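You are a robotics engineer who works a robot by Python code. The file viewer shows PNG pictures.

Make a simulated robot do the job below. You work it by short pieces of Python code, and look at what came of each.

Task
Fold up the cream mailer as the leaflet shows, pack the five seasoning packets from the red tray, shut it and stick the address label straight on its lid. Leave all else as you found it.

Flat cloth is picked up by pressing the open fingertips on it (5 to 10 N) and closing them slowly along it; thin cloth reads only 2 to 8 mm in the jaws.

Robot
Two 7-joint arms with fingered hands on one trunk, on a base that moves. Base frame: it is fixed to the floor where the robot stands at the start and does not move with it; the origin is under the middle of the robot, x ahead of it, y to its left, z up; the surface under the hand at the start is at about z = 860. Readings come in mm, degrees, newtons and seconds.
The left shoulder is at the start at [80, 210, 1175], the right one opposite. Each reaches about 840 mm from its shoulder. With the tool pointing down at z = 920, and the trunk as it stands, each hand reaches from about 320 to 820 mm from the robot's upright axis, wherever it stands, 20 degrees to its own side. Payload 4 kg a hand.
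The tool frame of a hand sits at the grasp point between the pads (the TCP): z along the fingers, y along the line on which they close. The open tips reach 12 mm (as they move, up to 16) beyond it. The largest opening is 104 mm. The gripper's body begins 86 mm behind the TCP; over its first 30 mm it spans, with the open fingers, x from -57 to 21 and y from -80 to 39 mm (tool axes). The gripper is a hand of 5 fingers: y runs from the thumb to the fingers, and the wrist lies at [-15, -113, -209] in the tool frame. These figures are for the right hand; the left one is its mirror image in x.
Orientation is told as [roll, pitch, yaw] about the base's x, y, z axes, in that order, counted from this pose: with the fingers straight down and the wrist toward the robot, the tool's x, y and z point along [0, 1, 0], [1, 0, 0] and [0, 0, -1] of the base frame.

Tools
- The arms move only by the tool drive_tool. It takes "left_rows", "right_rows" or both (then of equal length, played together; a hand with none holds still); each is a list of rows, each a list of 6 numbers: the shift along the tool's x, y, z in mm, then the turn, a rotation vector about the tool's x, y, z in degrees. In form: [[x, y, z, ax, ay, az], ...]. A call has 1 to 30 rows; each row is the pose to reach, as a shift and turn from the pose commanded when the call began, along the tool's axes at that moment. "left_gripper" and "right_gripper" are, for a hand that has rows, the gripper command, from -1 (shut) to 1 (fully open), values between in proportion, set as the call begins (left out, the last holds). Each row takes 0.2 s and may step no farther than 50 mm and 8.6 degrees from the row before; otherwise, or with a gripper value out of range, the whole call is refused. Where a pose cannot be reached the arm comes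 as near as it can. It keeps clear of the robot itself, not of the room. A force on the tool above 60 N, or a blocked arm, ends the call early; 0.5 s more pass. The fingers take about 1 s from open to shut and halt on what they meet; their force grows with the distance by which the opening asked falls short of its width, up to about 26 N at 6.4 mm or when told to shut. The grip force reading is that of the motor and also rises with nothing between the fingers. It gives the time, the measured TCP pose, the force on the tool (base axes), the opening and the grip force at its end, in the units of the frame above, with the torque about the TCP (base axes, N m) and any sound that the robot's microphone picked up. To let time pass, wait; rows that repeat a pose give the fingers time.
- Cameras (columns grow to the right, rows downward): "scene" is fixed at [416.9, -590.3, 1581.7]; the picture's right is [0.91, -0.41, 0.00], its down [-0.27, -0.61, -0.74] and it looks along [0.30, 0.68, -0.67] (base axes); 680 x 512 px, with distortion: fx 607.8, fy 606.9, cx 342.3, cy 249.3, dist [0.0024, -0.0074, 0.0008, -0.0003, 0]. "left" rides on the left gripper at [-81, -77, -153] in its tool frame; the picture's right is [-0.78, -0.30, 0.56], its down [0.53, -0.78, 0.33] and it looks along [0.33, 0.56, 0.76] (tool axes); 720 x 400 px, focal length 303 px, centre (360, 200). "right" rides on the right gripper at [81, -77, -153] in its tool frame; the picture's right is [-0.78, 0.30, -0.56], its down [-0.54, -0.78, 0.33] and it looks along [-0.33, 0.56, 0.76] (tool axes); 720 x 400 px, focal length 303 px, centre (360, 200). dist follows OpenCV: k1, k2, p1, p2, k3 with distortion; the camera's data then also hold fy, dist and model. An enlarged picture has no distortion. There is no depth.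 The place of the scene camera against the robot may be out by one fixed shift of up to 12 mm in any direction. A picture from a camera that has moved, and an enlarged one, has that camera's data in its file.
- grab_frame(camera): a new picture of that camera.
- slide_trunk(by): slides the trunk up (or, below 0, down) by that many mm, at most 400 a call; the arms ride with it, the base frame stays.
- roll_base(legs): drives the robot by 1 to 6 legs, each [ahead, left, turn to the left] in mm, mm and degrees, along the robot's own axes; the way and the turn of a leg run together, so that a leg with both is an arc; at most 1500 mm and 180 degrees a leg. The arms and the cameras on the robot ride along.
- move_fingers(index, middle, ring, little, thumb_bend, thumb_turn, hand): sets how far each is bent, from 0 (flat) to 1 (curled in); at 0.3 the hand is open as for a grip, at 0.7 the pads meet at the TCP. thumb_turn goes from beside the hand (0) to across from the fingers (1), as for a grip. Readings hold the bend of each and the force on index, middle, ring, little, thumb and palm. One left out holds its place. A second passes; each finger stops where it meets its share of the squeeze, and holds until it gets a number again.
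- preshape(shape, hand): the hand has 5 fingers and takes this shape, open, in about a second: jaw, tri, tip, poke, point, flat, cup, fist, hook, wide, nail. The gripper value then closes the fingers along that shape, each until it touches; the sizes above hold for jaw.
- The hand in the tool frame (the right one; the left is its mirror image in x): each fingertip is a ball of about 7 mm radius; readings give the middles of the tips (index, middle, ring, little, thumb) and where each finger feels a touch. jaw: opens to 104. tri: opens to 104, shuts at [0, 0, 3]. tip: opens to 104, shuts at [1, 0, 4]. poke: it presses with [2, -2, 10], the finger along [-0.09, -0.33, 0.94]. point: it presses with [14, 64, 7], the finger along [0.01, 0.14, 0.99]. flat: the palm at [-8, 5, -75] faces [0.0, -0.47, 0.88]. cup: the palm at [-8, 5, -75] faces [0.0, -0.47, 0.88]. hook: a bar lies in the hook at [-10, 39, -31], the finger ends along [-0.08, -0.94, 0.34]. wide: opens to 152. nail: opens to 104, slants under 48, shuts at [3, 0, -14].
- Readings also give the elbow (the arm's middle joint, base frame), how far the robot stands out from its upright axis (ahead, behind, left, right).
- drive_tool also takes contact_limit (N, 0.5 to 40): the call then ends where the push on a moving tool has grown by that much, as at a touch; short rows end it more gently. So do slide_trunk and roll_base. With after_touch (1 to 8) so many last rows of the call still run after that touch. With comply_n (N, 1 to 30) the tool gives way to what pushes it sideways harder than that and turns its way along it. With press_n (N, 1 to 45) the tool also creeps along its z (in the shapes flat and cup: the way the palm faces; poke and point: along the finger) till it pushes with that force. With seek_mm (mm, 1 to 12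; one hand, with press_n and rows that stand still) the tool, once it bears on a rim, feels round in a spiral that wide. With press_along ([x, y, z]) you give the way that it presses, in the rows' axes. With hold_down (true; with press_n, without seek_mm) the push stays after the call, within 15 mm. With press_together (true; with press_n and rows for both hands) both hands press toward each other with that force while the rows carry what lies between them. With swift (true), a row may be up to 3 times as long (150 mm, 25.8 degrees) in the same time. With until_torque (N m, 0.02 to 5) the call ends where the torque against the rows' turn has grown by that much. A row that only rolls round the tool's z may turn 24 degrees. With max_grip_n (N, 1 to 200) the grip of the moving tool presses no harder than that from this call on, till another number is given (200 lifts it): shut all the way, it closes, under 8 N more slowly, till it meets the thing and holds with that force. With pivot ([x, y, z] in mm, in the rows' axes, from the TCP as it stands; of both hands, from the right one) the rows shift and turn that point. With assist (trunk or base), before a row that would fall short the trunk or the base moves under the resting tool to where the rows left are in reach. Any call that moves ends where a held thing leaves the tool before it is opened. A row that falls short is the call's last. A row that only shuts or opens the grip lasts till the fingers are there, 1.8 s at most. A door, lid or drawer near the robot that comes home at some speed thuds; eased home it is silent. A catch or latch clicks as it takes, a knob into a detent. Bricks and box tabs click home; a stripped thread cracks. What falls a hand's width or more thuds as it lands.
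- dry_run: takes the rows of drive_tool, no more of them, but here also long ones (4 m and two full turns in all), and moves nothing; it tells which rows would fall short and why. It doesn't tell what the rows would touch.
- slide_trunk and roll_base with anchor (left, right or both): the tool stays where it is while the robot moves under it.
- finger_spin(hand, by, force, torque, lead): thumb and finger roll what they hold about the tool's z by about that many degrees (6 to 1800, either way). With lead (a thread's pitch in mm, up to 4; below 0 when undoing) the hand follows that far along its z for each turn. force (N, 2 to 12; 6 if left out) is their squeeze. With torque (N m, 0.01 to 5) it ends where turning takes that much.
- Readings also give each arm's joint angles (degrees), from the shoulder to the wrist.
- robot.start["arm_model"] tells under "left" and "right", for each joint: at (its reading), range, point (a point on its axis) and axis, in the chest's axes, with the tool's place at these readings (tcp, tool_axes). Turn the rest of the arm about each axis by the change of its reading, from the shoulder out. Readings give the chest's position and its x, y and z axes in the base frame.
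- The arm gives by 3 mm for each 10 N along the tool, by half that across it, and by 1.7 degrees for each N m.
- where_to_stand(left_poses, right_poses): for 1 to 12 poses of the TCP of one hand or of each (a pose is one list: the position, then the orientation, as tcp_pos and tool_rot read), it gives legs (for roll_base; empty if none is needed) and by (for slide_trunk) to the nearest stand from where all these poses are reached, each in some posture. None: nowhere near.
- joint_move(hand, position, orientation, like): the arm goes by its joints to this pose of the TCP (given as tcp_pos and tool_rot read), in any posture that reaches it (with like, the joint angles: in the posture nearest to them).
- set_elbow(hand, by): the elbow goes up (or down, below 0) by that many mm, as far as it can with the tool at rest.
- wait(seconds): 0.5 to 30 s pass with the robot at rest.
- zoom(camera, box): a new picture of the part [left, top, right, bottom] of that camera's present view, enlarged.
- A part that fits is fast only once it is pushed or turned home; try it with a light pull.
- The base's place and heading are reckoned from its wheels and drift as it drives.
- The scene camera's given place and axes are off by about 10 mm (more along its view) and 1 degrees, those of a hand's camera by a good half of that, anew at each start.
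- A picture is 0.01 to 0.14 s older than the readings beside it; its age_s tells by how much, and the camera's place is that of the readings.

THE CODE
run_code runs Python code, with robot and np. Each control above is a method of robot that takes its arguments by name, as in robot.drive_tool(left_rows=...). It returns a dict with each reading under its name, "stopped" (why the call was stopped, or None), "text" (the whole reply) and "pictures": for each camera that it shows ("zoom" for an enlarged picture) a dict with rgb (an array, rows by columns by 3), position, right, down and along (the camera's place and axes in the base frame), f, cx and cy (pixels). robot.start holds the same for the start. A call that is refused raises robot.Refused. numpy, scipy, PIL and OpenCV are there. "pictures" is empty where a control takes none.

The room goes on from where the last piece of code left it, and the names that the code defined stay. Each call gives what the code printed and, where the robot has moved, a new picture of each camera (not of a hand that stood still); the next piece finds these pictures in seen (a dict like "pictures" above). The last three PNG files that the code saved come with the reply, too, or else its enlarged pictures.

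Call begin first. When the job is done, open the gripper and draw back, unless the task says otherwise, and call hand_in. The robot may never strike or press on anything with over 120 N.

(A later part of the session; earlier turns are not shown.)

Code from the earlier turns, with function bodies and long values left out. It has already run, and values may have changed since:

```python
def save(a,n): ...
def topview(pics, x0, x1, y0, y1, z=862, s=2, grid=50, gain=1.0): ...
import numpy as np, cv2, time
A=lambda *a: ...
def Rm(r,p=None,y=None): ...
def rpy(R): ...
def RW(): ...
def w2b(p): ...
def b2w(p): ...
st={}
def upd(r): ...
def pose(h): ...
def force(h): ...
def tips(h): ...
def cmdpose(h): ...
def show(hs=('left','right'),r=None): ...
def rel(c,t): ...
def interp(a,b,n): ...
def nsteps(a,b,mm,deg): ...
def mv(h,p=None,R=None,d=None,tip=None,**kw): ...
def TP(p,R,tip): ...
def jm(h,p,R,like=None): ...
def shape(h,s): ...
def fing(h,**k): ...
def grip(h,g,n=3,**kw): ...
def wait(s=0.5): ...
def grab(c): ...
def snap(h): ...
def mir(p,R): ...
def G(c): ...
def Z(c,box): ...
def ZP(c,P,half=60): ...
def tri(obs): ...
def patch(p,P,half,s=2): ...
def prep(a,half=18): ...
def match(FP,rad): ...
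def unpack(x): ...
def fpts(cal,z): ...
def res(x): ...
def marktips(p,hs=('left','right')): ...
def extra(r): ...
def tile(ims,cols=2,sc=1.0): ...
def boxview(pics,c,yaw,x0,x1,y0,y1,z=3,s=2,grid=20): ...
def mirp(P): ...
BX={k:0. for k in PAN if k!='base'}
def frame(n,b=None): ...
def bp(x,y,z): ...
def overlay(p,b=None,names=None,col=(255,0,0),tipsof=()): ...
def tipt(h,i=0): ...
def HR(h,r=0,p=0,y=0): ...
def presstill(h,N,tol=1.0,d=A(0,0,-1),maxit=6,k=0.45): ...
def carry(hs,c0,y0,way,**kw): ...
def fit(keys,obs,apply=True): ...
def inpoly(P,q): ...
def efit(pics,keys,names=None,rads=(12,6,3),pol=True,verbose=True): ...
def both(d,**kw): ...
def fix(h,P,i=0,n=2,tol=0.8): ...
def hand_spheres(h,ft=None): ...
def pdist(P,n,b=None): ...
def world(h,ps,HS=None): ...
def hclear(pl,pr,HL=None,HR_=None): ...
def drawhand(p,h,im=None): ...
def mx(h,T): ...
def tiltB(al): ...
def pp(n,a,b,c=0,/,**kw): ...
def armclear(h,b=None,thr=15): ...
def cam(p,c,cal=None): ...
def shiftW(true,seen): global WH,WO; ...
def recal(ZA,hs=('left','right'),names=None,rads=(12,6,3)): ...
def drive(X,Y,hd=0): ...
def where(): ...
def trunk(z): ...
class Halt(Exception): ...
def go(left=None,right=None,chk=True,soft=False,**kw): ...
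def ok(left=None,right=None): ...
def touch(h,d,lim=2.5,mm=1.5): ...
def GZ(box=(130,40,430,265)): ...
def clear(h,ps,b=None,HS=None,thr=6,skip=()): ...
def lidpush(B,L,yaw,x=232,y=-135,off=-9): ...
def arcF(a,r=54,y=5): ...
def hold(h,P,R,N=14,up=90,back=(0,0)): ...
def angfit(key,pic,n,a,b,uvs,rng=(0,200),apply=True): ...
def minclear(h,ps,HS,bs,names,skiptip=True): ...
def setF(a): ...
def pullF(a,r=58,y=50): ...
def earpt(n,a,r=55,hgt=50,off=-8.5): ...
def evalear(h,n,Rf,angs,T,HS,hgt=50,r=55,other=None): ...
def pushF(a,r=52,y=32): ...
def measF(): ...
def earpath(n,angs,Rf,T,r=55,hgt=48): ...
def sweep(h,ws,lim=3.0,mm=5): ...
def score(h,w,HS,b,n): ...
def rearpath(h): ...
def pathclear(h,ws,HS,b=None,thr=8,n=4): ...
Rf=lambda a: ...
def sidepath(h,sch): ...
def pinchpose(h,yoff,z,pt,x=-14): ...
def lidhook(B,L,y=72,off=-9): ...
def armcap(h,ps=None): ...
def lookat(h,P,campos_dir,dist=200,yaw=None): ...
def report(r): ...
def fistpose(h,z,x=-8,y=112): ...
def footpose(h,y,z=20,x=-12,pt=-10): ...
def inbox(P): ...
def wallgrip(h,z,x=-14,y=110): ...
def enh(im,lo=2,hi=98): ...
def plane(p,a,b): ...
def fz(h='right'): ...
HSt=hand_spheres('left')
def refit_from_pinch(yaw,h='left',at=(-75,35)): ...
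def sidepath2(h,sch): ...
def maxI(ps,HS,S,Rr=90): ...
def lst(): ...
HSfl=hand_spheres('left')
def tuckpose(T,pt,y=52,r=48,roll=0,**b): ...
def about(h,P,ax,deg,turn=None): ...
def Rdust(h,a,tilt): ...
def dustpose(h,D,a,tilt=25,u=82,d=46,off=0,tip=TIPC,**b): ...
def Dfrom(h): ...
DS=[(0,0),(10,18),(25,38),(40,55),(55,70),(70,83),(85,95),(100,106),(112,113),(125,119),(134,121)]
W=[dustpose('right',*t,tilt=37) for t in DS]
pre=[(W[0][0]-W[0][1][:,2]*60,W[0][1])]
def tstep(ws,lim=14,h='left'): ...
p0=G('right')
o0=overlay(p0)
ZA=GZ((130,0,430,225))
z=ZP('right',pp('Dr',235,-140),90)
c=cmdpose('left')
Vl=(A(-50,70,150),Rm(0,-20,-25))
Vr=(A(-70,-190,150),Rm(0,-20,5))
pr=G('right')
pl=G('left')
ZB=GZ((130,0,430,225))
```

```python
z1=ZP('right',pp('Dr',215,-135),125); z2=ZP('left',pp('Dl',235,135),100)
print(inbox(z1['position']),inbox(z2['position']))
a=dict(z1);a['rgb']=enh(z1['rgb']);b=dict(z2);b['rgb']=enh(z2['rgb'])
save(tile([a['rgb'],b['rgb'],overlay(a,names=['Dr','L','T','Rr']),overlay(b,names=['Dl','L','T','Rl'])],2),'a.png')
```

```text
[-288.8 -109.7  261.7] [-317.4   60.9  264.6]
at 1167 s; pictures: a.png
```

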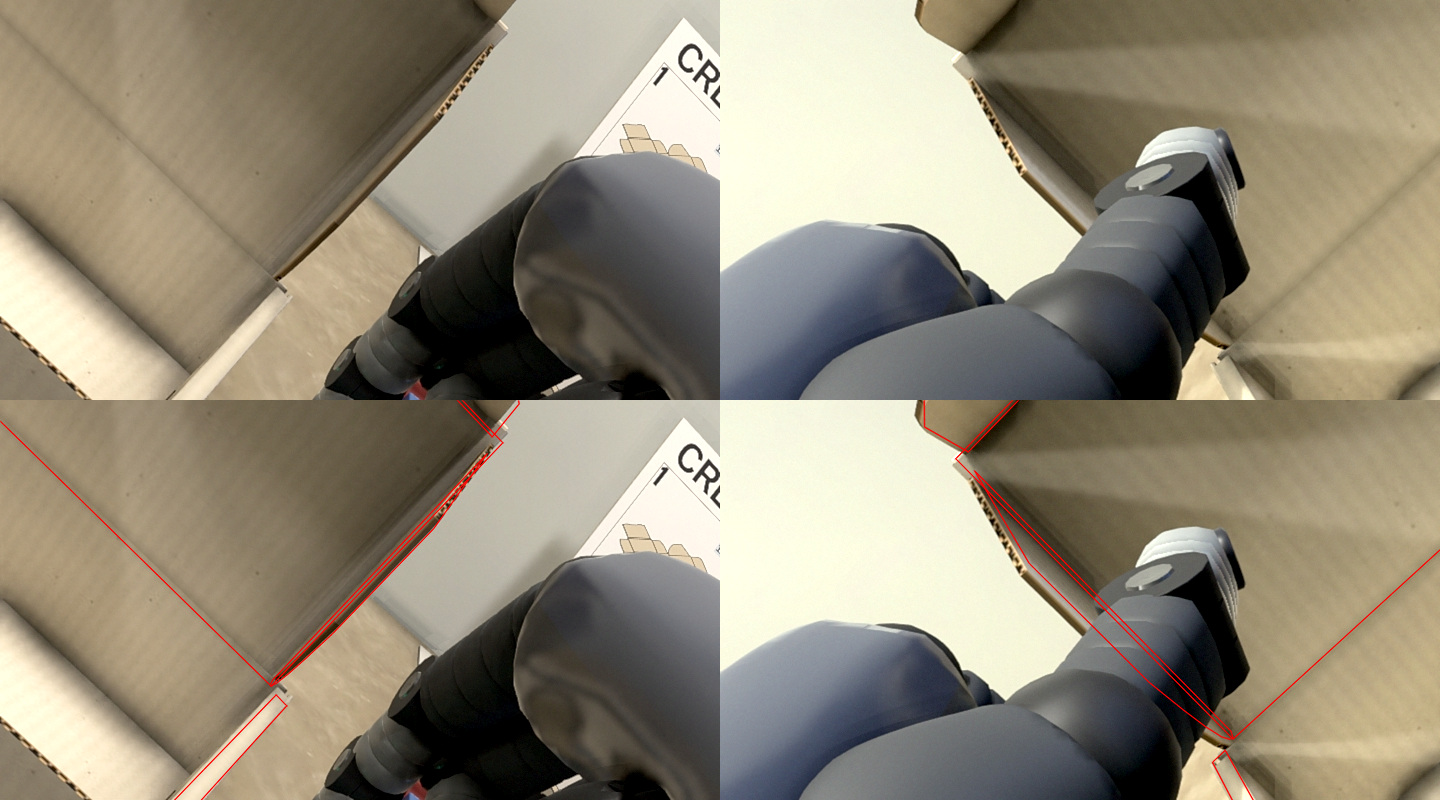

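```python
BX.update(Dr=86.4,Dl=88.5)
efit([ZB,pl,pr],['x','y','yaw','L','T'],names=['T','Sl','Sr','F','Dr'],rads=(3,2))
Vr=(A(40,-480,170),Rm(0,0,10)); W=[(A(-60,-330,170),Rm(0,-10,5)),Vr]; print(ok(right=W)); go(right=W); shape('right','jaw')
ZT=Z('scene',[265,205,475,385]); pr=G('right')
tv=topview([ZT],30,320,-630,-290,z=12,s=2.4,grid=50); tv2=topview([pr],30,320,-630,-290,z=12,s=2.4,grid=50)
save(tv,'a.png'); save(tv2,'b.png')
```

```text
efit {'x': 99.5, 'y': -74.1, 'yaw': -11.6, 'L': 3.6, 'T': 65.9} n 90 med 0.32
ok
at 1171 s; pictures: scene, right, a.png, b.png
```

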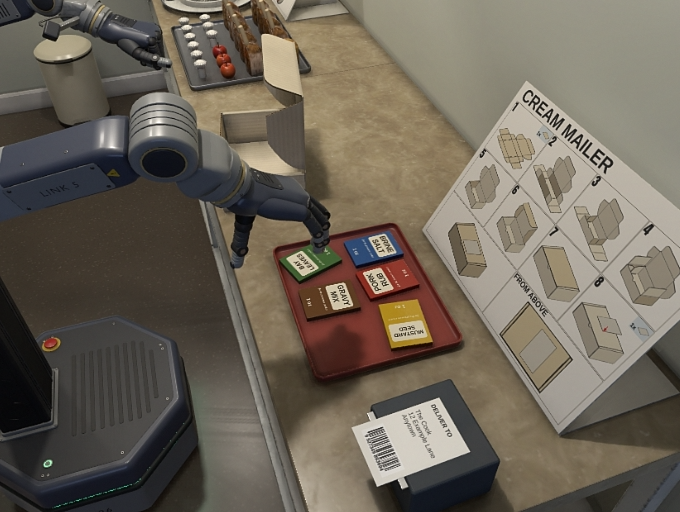

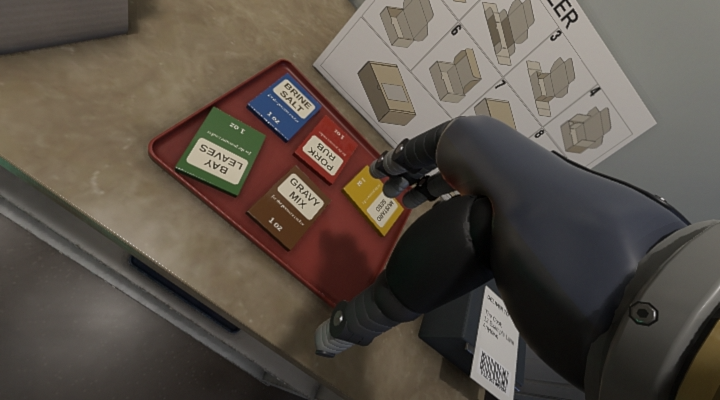

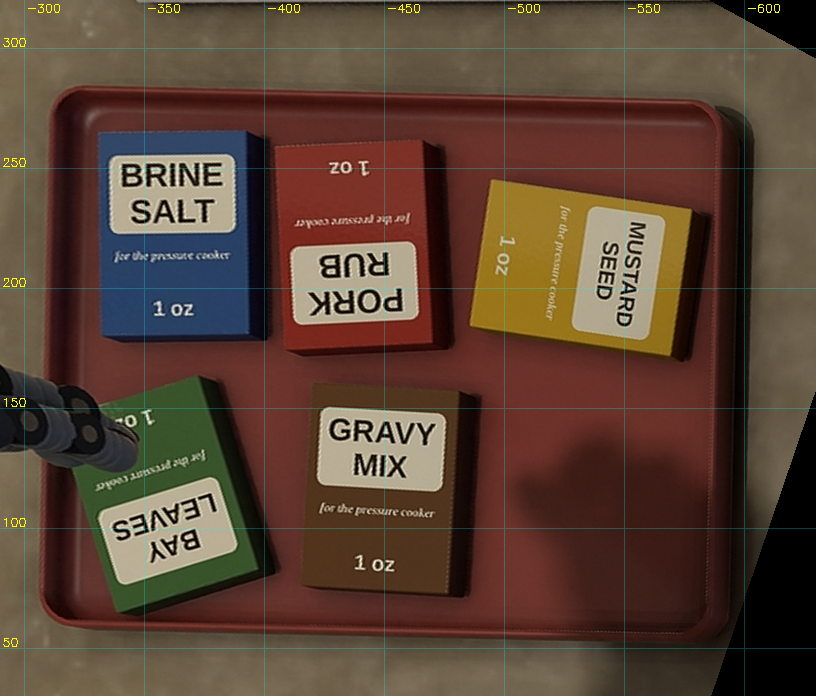

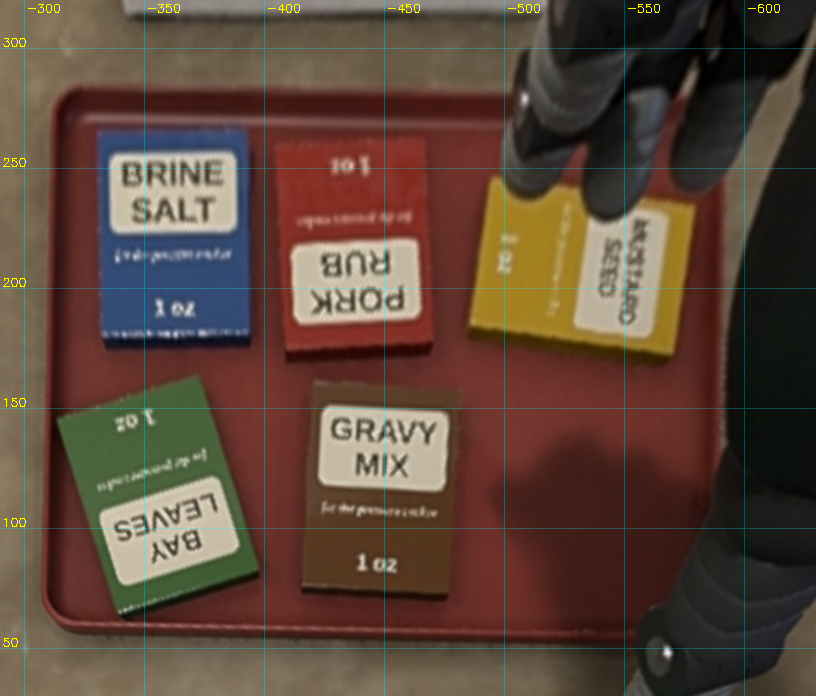

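```python
PK={'blue':(222.7,-362.4,91.0),'red':(217.7,-437.2,92.7),'yellow':(208.5,-532.3,-8.2),'green':(113.8,-355.8,107.1),'brown':(116.6,-448.5,86.9)}
Pl=(A(-110,290,210),Rm(0,-15,-35)); Pr=(A(-10,-330,190),Rm(0,-5,10)); print(ok(left=Pl),ok(right=Pr))
go(left=Pl); go(right=Pr)
drive(-372,-170); trunk(440); show()
ZT=Z('scene',[265,205,475,385]); pr=G('right'); pl=G('left'); ZB=GZ((130,0,430,225))
tv=topview([ZT],30,320,-630,-290,z=12,s=2,grid=50); tv2=topview([pr],30,320,-630,-290,z=12,s=2,grid=50)
save(np.hstack([tv,tv2]),'a.png'); save(tile([overlay(ZB),overlay(pl)],2),'b.png')
```

```text
ok ok
robot W [-372.2 -167.4] -0.8 chest z 468
left p [-62.1 130.4 181.9] rpy [ -0.1 -15.3 -35.5] F [-0.4  1.5  0.8] w 0.1 ff [0.0, 0.0, 0.0, 0.0, 0.1, 0.0] q [-43, -43, 87, 126, 88, -79, -48]
right p [  35.5 -495.5  161.7] rpy [ 0.  -5.1 10. ] F [ 0.4  0.1 -0.1] w 99.4 ff [0.0, 0.0, 0.0, 0.1, 0.0, 0.1] q [-79, -44, 96, 120, 52, -73, -4]
at 1179 s; pictures: scene, right, left, a.png, b.png
```

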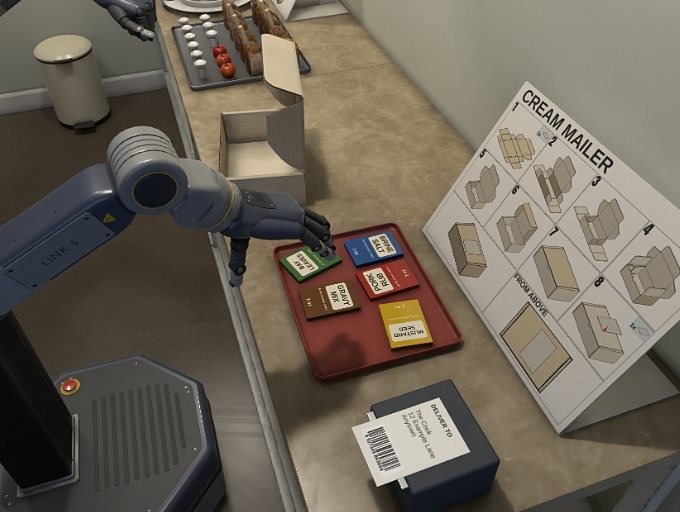

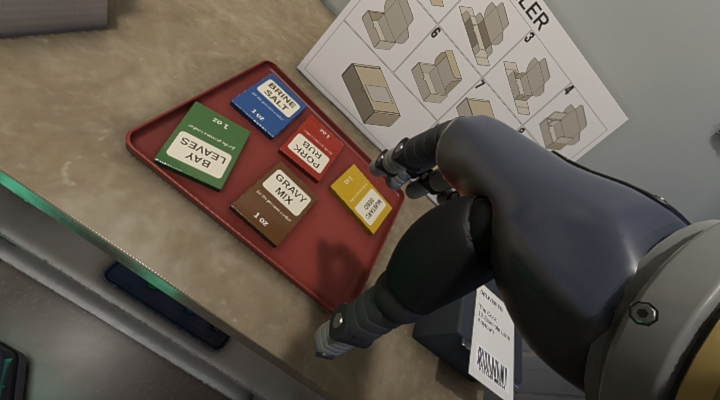

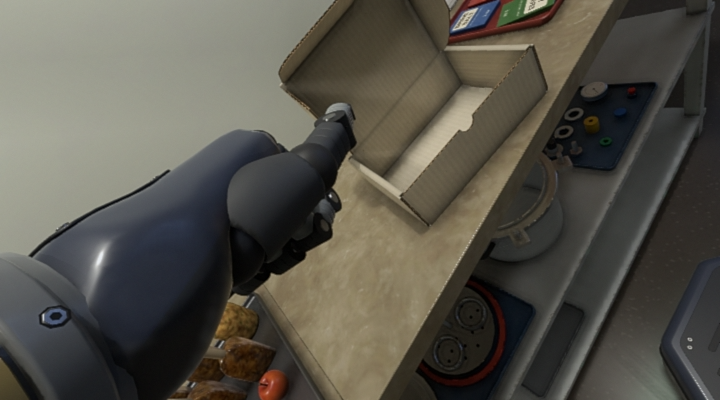

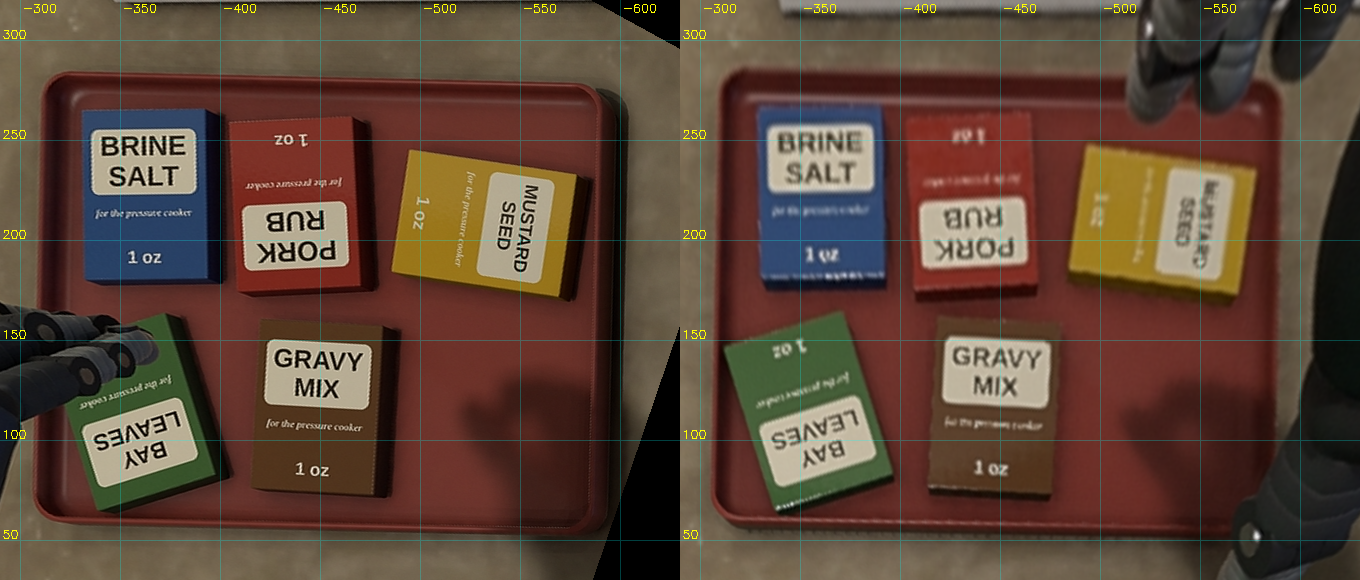

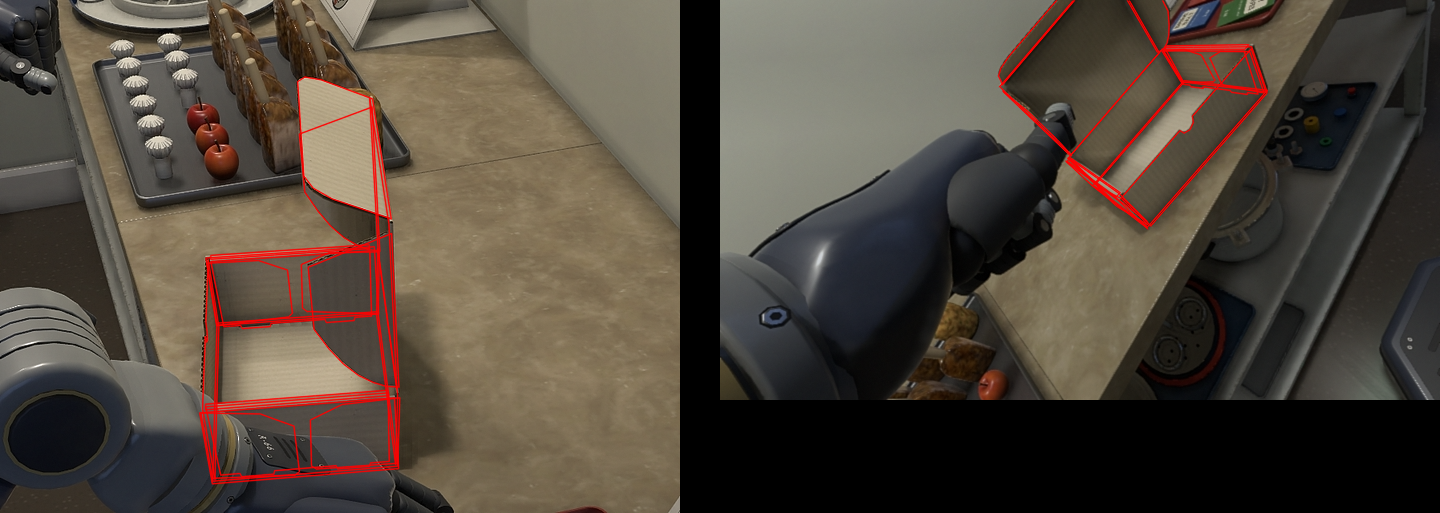

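```python
print(b2w(st['right_elbow']),b2w(st['left_elbow']))
jm('right',A(120,-500,130),Rm(0,0,0),like=[17,29,-18,110,7,-85,5]); show('right'); print(b2w(st['right_elbow']))
shape('right','tri'); grip('right',0.5,6,max_grip_n=10); print(st['right_width']); print(np.array(st['right_fingertips']))
HS3=hand_spheres('right')
def placepose(x,y,z,pt=0): return (bp(x,y,z),Rm(0,pt,BX['yaw']))
for y in (-38,-42,50):
  for x in (-8,):
    print(y,x,clear('right',placepose(x,y,14),None,HS3,thr=15), clear('right',placepose(x-5,y,60),None,HS3,thr=15),clear('right',placepose(x-20,y,105),None,HS3,thr=15))
```

```text
[-355.5 -572.5  222.2] [-449.8  170.5  220.6]
right p [ 119.  -500.8  131.1] rpy [ 0.   0.3 -0.2] F [ 1.1 -0.5  0.8] w 99.4 ff [0.0, 0.0, 0.0, 0.0, 0.0, 0.0] q [31, 22, -9, 102, 17, -89, -17]
[-216.8 -432.7  155. ]
80.5
[[  8.9  46.2   3.9]
 [ -9.7  46.3   3.6]
 [-25.3  -7.4 -55.7]
 [-37.5  -7.8 -62. ]
 [  0.1 -46.1   2.9]]
-38 -8 {'base': ('tip0', 0), 'F': ('thp', 1), 'Sr': ('palm', 15), 'Rr': ('palm', 9), 'Ir': ('f3p', 8), 'table': ('tip0', 3)} {'F': ('thd', 1), 'Dr': ('f3p', 15)} {}
-42 -8 {'base': ('tip0', 0), 'F': ('thp', 1), 'FEr': ('f3p', 15), 'Sr': ('f3p', 11), 'Rr': ('f3p', 5), 'Ir': ('f3p', 4), 'table': ('tip0', 3)} {'F': ('thd', 1), 'Dr': ('f3p', 13)} {}
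50 -8 {'base': ('tip0', 0), 'F': ('thp', 1), 'table': ('tip0', 3)} {'F': ('thd', 1)} {}
at 1186 s; pictures: scene, right
```

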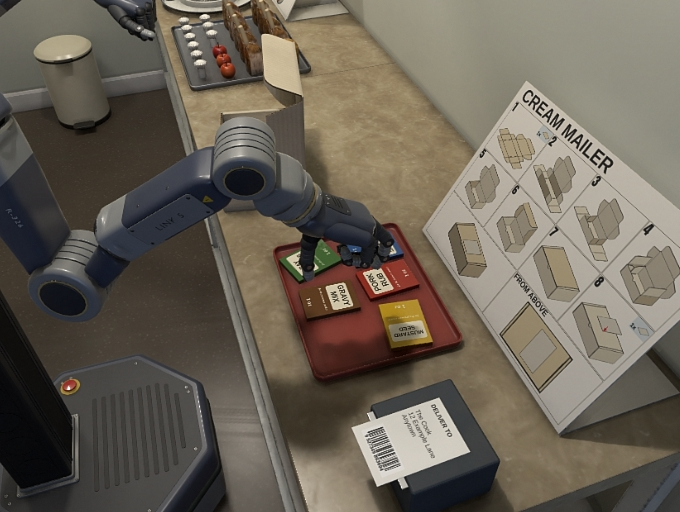

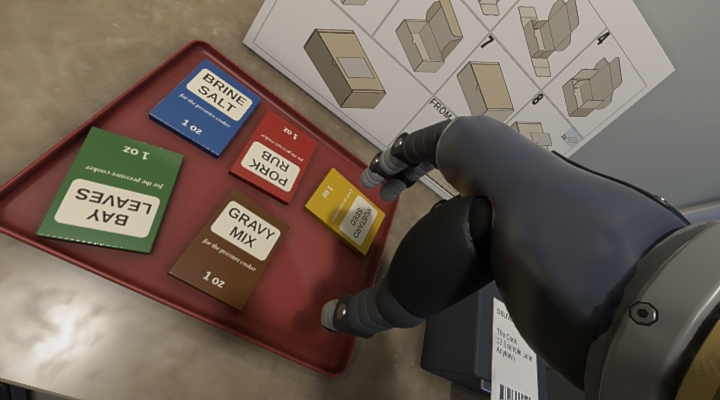

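```python
for y in (-40,50): print(y,clear('right',placepose(5,y,14),None,HS3,thr=15), clear('right',placepose(3,y,60),None,HS3,thr=15),clear('right',placepose(-15,y,105),None,HS3,thr=20))
def over(n,z,d=(0,0)):
    x,y,w=PK[n]; R=Rm(0,0,w); return (A(x,y,z)+R@A(d[0],d[1],0),R)
go(right=over('yellow',60)); go(right=over('yellow',30),mm=10,hold=1)
e=over('yellow',30)[0]-pose('right')[0]; print(e); 
if np.linalg.norm(e)>0.8: mv('right',d=e,hold=1)
touch('right',[0,0,-22],lim=2); print(tips('right')[[0,1,4]],force('right'),st['right_finger forces'])
save(Z('scene',[360,270,470,365])['rgb'],'a.png')
```

```text
-40 {'base': ('tip0', 0), 'F': ('thp', 14), 'B': ('f1m', 4), 'Sr': ('f3p', 13), 'Rr': ('f3p', 7), 'Ir': ('f3p', 6), 'table': ('tip0', 3)} {'F': ('thm', 15), 'B': ('f1m', 9), 'L': ('f1p', 9), 'Dr': ('palm', 2)} {'Dr': ('f3p', 15)}
50 {'base': ('tip0', 0), 'F': ('thp', 14), 'B': ('f1m', 4), 'table': ('tip0', 3)} {'F': ('thm', 15), 'B': ('f1m', 9), 'L': ('f1p', 9)} {}
[-0.1  0.1  0.5]
[[ 251.  -527.2   11.6]
 [ 248.5 -545.1   13.2]
 [ 169.8 -525.    12.3]] [-1.6  0.3  2.3] [0.0, 0.0, 0.0, 0.1, 2.9, 0.0]
at 1192 s; pictures: scene, right, a.png
```

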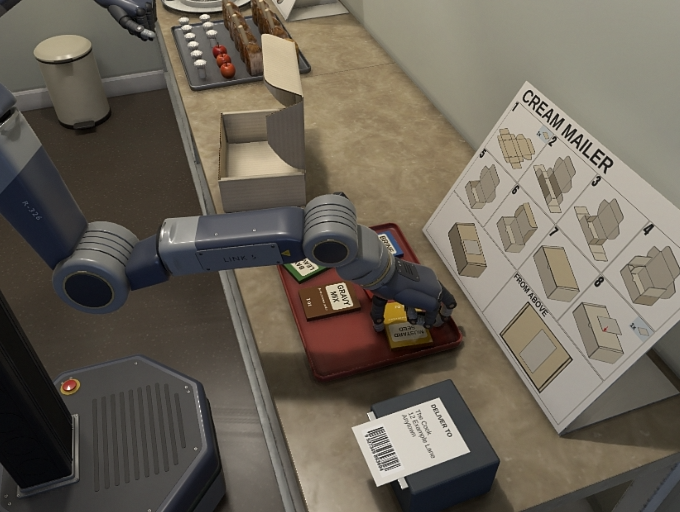

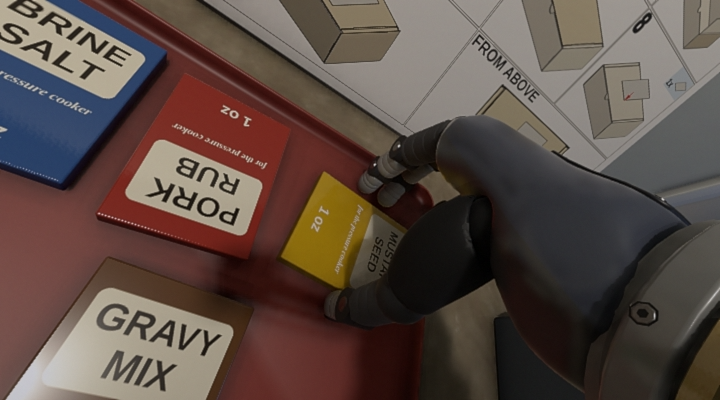

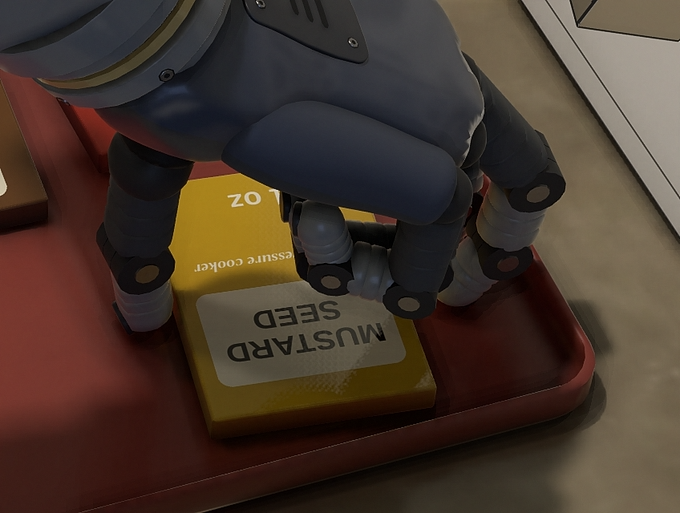

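```python
print(st['right_width'],st['right_touch'])
mv('right',d=[0,0,3]); grip('right',0.62,6); print(st['right_width'],np.array(st['right_fingertips'])[[0,1,4]])
touch('right',[0,0,-12],lim=2); print(tips('right')[[0,1,4]],force('right'),st['right_finger forces'],st['right_touch'],pose('right')[0])
```

```text
75.8 [None, None, None, None, [3.9, -44.6, 12.5]]
  >> stopped in row 1 (right hand): the held thing left the tool; the commanded pose is now the measured one []
Traceback (most recent call last):
  File "code179", line 2, in <module>
    mv('right',d=[0,0,3]); grip('right',0.62,6); print(st['right_width'],np.array(st['right_fingertips'])[[0,1,4]])
    ~~^^^^^^^^^^^^^^^^^^^
Halt: stopped in row 1 (right hand): the held thing left the tool; the commanded pose is now the measured one
at 1193 s; pictures: scene
```

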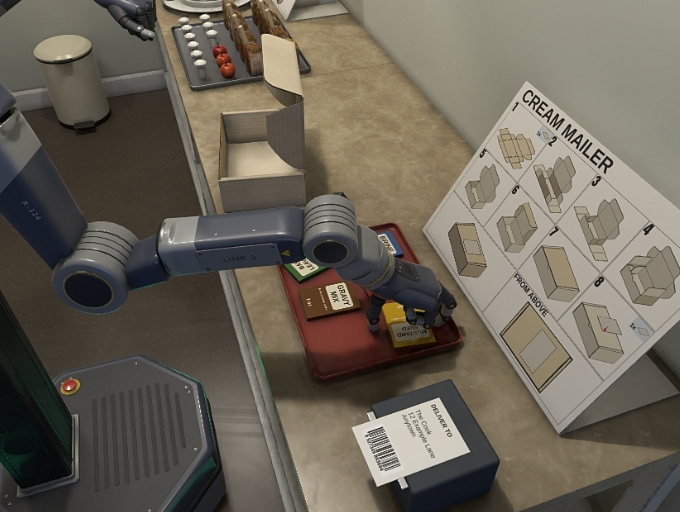

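```python
print(st['right_width'],np.array(st['right_fingertips'])[[0,1,4]],tips('right')[[0,1,4]],pose('right')[0],force('right'),st['right_finger forces'],st['right_gripper_force'])
z=Z('scene',[360,270,470,365]); save(tile([marktips(z,['right']),G('right')['rgb']],2),'a.png')
```

```text
77.2 [[  8.   46.2   3.2]
 [ -9.4  45.9   3.8]
 [ -0.1 -49.    1.4]] [[ 256.2 -529.3   13.4]
 [ 253.5 -546.5   12.9]
 [ 160.8 -524.1   14.9]] [ 209.3 -530.8   16.5] [ 0.3 -0.6  0.3] [0.0, 0.1, 0.1, 0.0, 0.0, 0.0] 0.0
at 1193 s; pictures: a.png
```

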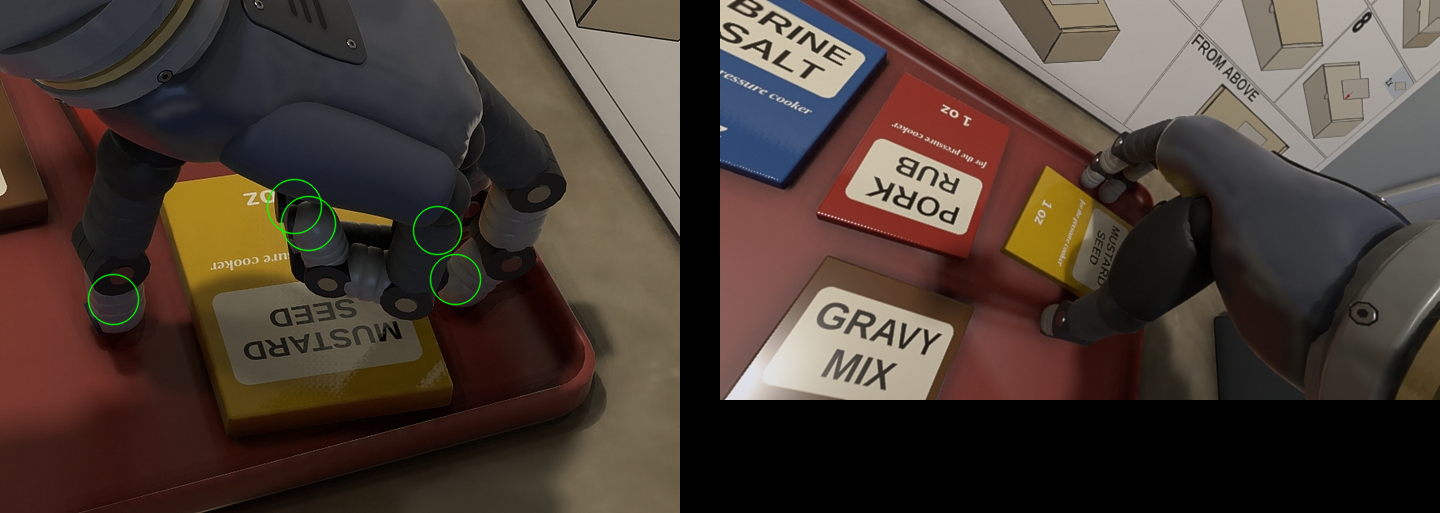

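```python
mv('right',d=[3,-1,0],soft=True)
def rst(h='right'): print(st[h+'_width'],st[h+'_finger forces'],force(h),pose(h)[0],tips(h)[[0,1,4],2],st.get(h+'_touch'))
r=upd(robot.drive_tool(right_rows=[[0]*6]*4,press_n=3)); report(r); rst()
r=upd(robot.drive_tool(right_rows=[[0]*6]*6,right_gripper=-1,max_grip_n=10,press_n=3)); report(r); rst()
mv('right',d=[0,0,25],mm=4,soft=True); rst()
z=Z('scene',[360,260,470,355]); save(z['rgb'],'a.png')
```

```text
79.2 [0.0, 3.0, 0.0, 0.0, 1.0, 0.0] [-0.4  0.5  4.6] [ 212.4 -532.2   15.7] [12.9 12.3 12.9] [None, [-9.3, 46.7, 11.8], None, None, [3.0, -51.9, 10.3]]
56.5 [4.3, 4.6, 0.1, 0.0, 10.2, 0.1] [-0.6 -0.5  3.7] [ 212.1 -532.2   15.8] [10.7 11.8 12.2] [[8.4, 28.0, 3.9], [-9.7, 28.5, 5.2], None, None, [0.5, -35.5, 4.5]]
56.2 [5.2, 4.7, 0.0, 0.1, 9.8, 0.1] [ 0.2 -0.2  0.1] [ 213.1 -531.    39.5] [34.4 35.4 36. ] [[9.9, 27.5, 4.2], [-9.4, 28.7, 3.6], None, None, [-0.5, -33.8, 3.0]]
at 1198 s; pictures: scene, right, a.png
```

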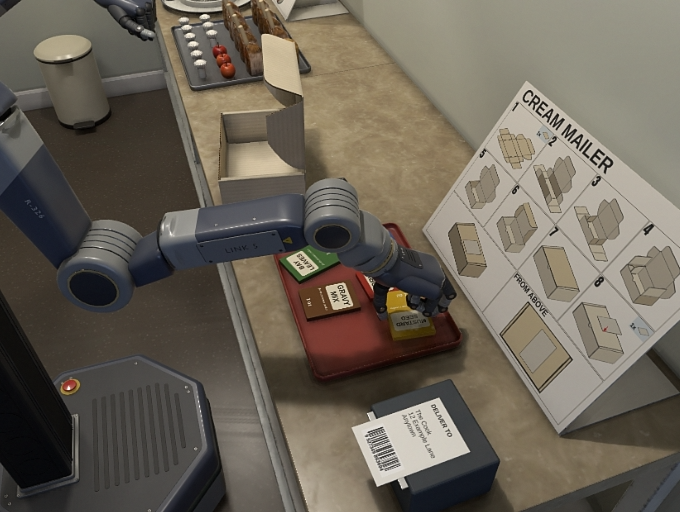

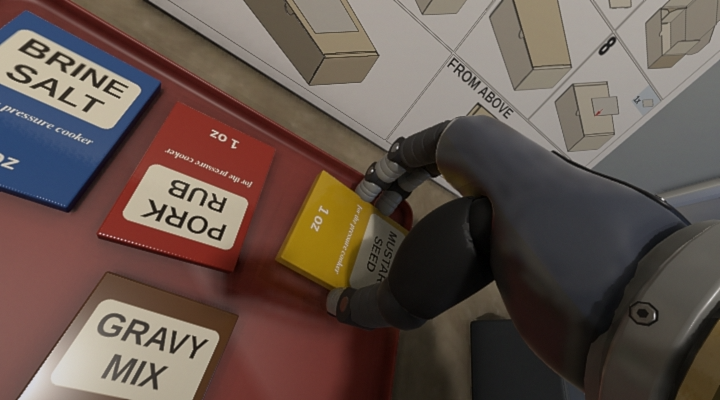

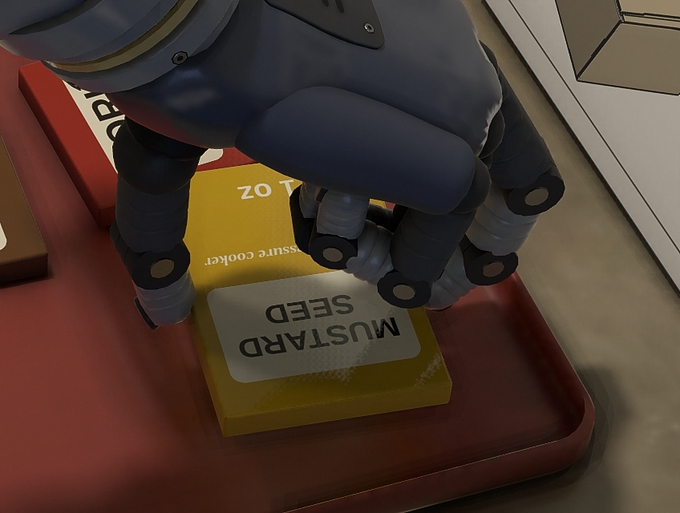

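```python
def toboxpath(y,ztop):
    c=cmdpose('right')
    return [(A(c[0][0],c[0][1],110),c[1]),placepose(-45,-190,118),placepose(-40,y,112),placepose(-15,y,102),placepose(0,y,70),placepose(2,y,ztop+22)]
HSg=hand_spheres('right')
W=toboxpath(48,3); print(pathclear('right',W,HSg,thr=12),ok(right=W))
go(right=W,mm=20); rst(); print(inbox(pose('right')[0]))
touch('right',[0,0,-16],lim=1.5); rst()
```

```text
{'Dr': ('f0p', 7), 'base': ('tip0', 10)} ok
55.7 [4.9, 5.2, 0.0, 0.0, 10.3, 0.0] [0.1 0.1 0.1] [112.5 -24.6  20.8] [15.6 16.8 18.2] [[9.3, 27.3, 4.2], [-9.2, 27.3, 3.2], None, None, [-0.6, -33.7, 3.4]]
[ 2.7 51.1 20.8]
55.8 [5.6, 4.7, 0.0, 0.1, 10.0, 0.0] [-0.6  0.6  0.2] [111.1 -26.6  14.9] [11.  10.6 12.7] [[9.7, 27.8, 4.7], [-9.5, 27.3, 4.6], None, None, [0.9, -33.8, 3.3]]
at 1209 s; pictures: scene, right
```

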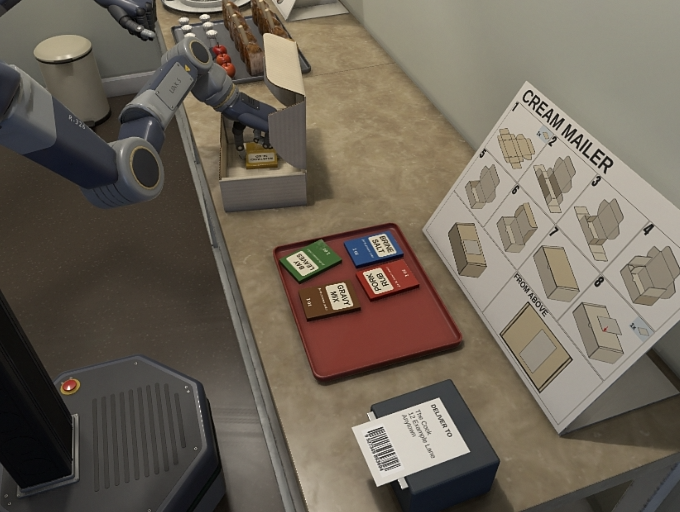

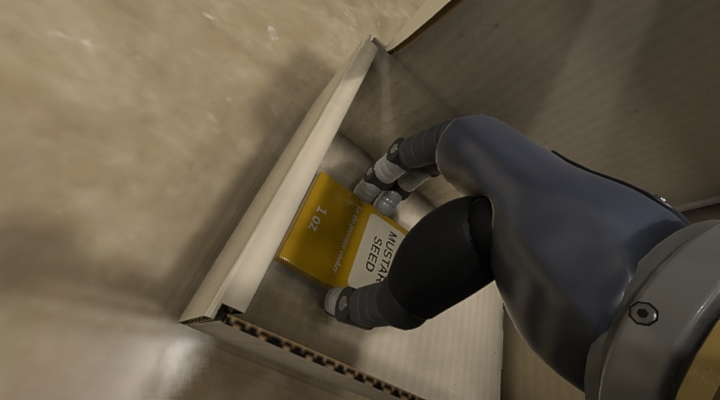

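```python
mv('right',d=[0,0,0.8],soft=True); grip('right',0.45,6); rst()
go(right=[placepose(0,48,70),placepose(-25,48,105),placepose(-70,20,125)],mm=15)
pl=G('left'); pr=G('right'); ZB=GZ((130,0,430,225))
o=overlay(ZB); efit([ZB,pl,pr],['x','y','yaw','L'],names=['T','Sl','Sr','F'],rads=(6,3))
save(tile([o,overlay(pl),overlay(ZB),overlay(pr)],2),'a.png')
```

```text
76.2 [0.1, 0.0, 0.0, 0.1, 0.0, 0.0] [-0.3 -0.1 -0.2] [111.1 -26.7  15.1] [11.  11.6 12.6] [[9.6, 28.3, 4.7], [-8.5, 27.9, 3.9], None, None, [1.5, -33.8, 2.7]]
efit {'x': 102.5, 'y': -73.4, 'yaw': -11.2, 'L': 3.3} n 76 med 0.24
at 1214 s; pictures: scene, right, a.png
```

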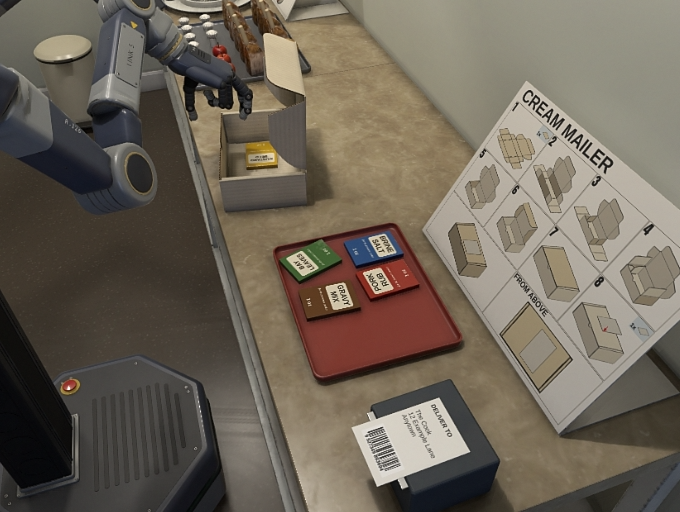

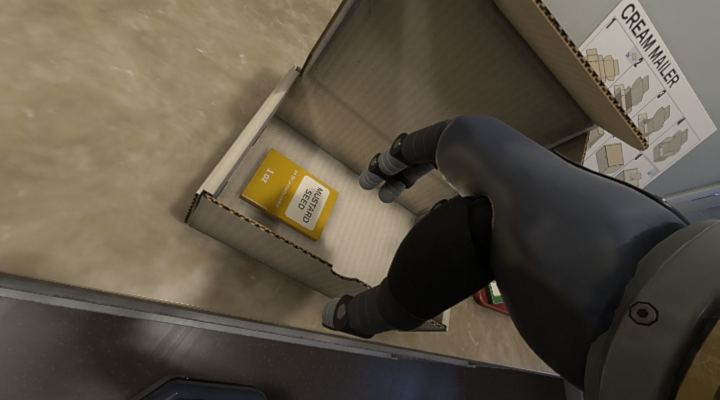

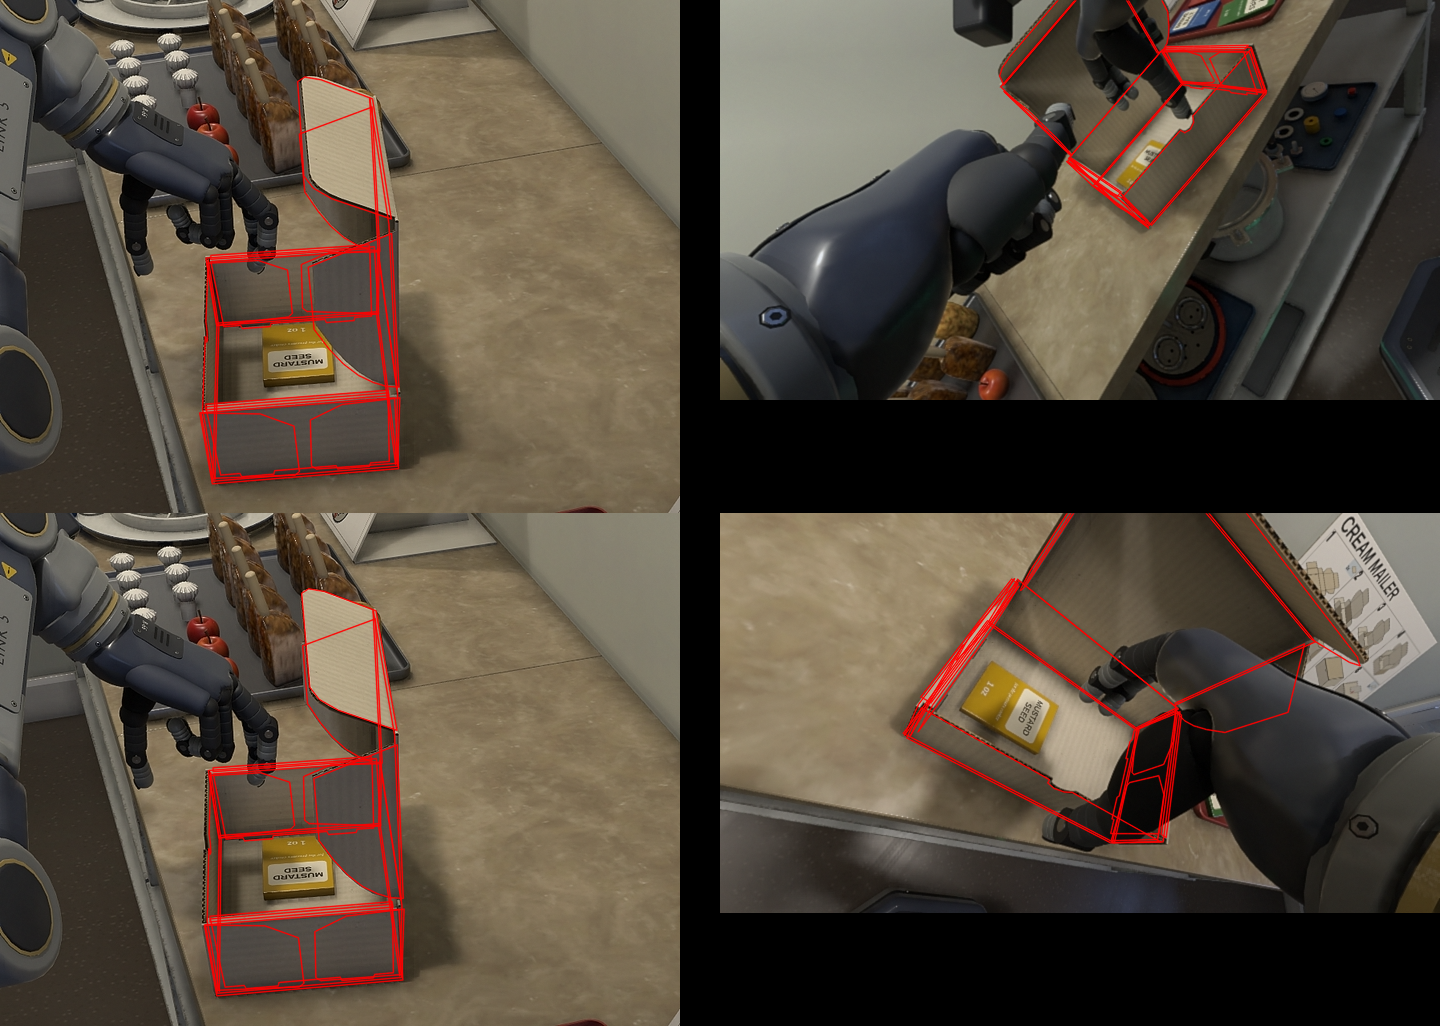

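```python
def toboxpath(y,ztop):
    c=cmdpose('right')
    return [(A(c[0][0],c[0][1],110),c[1]),placepose(-70,-200,118),placepose(-62,y,112),placepose(-20,y,102),placepose(-2,y,68),placepose(0,y,ztop+22)]
def approach(n,d=(0,0),g=0.52):
    W=[placepose(-75,-200,125),over(n,110,d),over(n,32,d)]
    o=ok(right=W); print(o); assert o=='ok'
    go(right=W,right_gripper=g,hold=1)
    e=W[-1][0]-pose('right')[0]
    if np.linalg.norm(e)>0.8: mv('right',d=e,hold=1)
def grasp():
    r=upd(robot.drive_tool(right_rows=[[0]*6]*3,press_n=3)); report(r); rst()
    r=upd(robot.drive_tool(right_rows=[[0]*6]*6,right_gripper=-1,max_grip_n=10,press_n=3)); report(r); rst()
    mv('right',d=[0,0,25],mm=4,soft=True); rst()
approach('brown',d=(0,3)); mv('right',d=[0,0,-13],mm=3,contact_limit=2); rst()
save(marktips(ZP('scene',A(*PK['brown'][:2],10),60),['right']),'a.png')
```

```text
ok
79.7 [0.0, 0.0, 0.0, 0.0, 0.0, 0.1] [ 0.8  0.1 -0.2] [ 118.  -443.4   21.5] [18.2 17.6 18.8] [[9.6, 28.3, 4.7], [-8.5, 27.9, 3.9], None, None, [1.5, -33.8, 2.7]]
at 1223 s; pictures: scene, right, a.png
```

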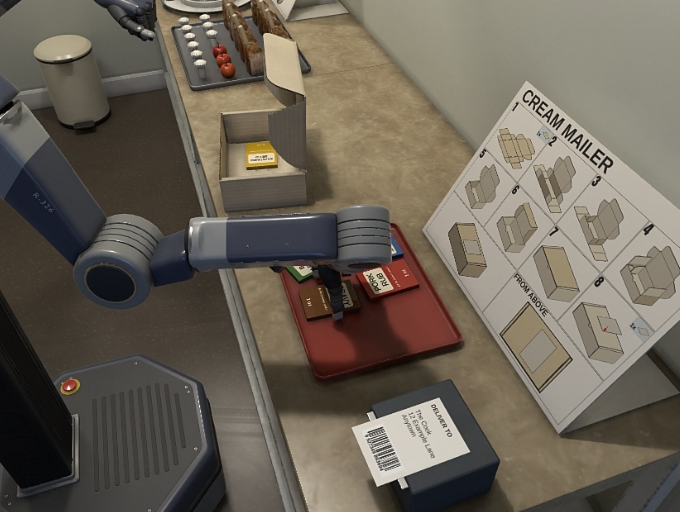

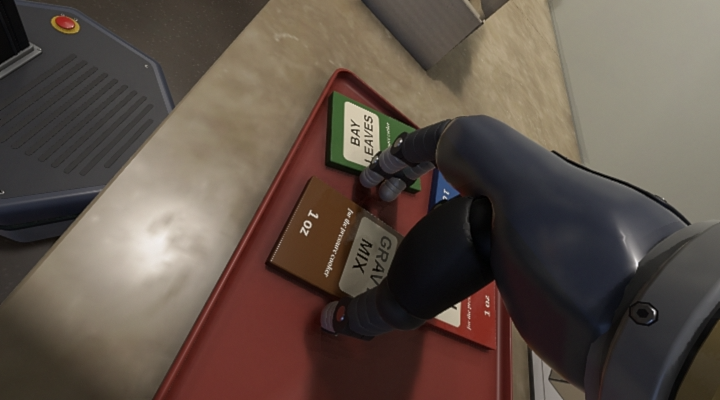

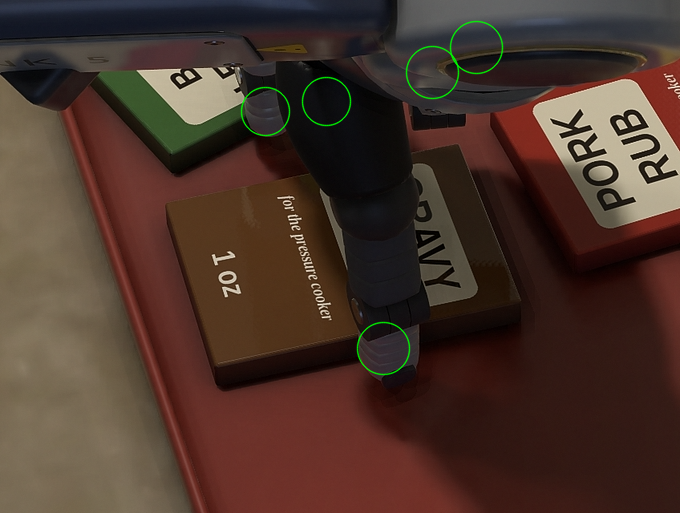

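```python
mv('right',d=[-1,-2,-4],mm=2,contact_limit=2); grasp()
assert 50<st['right_width']<62
def place(y,ztop):
    W=toboxpath(y,ztop); pc=pathclear('right',W,HSg,thr=10); o=ok(right=W); print(pc,o); assert o=='ok' and all(v[1]>2 for v in pc.values())
    go(right=W,mm=20); e=W[-1][0]-pose('right')[0]; mv('right',d=A(e[0],e[1],0),hold=1); rst()
    touch('right',[0,0,-16],lim=1.5); rst(); print(inbox(pose('right')[0]))
def release(y):
    mv('right',d=[0,0,0.8],soft=True); grip('right',0.42,6); rst()
    go(right=[placepose(-3,y,70),placepose(-28,y,105),placepose(-72,y,125)],mm=15)
place(-42,3)
```

```text
79.8 [0.1, 2.2, 0.0, 0.1, 0.2, 0.0] [-0.4 -0.1  2. ] [ 118.1 -446.2   15.2] [11.9 13.1 12.4] [None, [-12.3, 47.0, 12.2], None, None, None]
56.8 [4.3, 4.1, 0.1, 0.0, 10.6, 0.0] [ 0.8 -1.   3.4] [ 118.  -446.2   15.6] [11.4 11.4 12.6] [[9.1, 29.7, 3.5], [-8.5, 29.6, 5.2], None, None, [0.8, -35.1, 4.1]]
56.0 [5.2, 5.0, 0.1, 0.1, 10.2, 0.0] [0.5 0.2 0.2] [ 118.7 -446.2   40.4] [36.6 36.9 37.4] [[9.6, 29.7, 3.3], [-8.2, 30.2, 3.9], None, None, [-0.3, -32.1, 2.6]]
{'Dr': ('f3p', 4), 'Rr': ('f3p', 8), 'Ir': ('f3p', 7), 'base': ('tip0', 10)} ok
55.4 [4.9, 4.9, 0.0, 0.0, 9.8, 0.0] [-0.9  0.9 -0.8] [  93.9 -114.7   25.7] [21.7 22.6 23.1] [[8.5, 29.4, 4.6], [-8.6, 31.1, 1.9], None, None, [0.1, -32.3, 2.4]]
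55.4 [4.9, 5.1, 0.0, 0.1, 9.9, 0.0] [-0.7  0.1 -0.3] [  92.8 -114.6   15. ] [11.  12.4 12.4] [[8.9, 29.7, 4.2], [-9.0, 30.4, 2.2], None, None, [-0.5, -32.4, 3.1]]
[ -1.5 -42.3  15. ]
at 1239 s; pictures: scene, right
```

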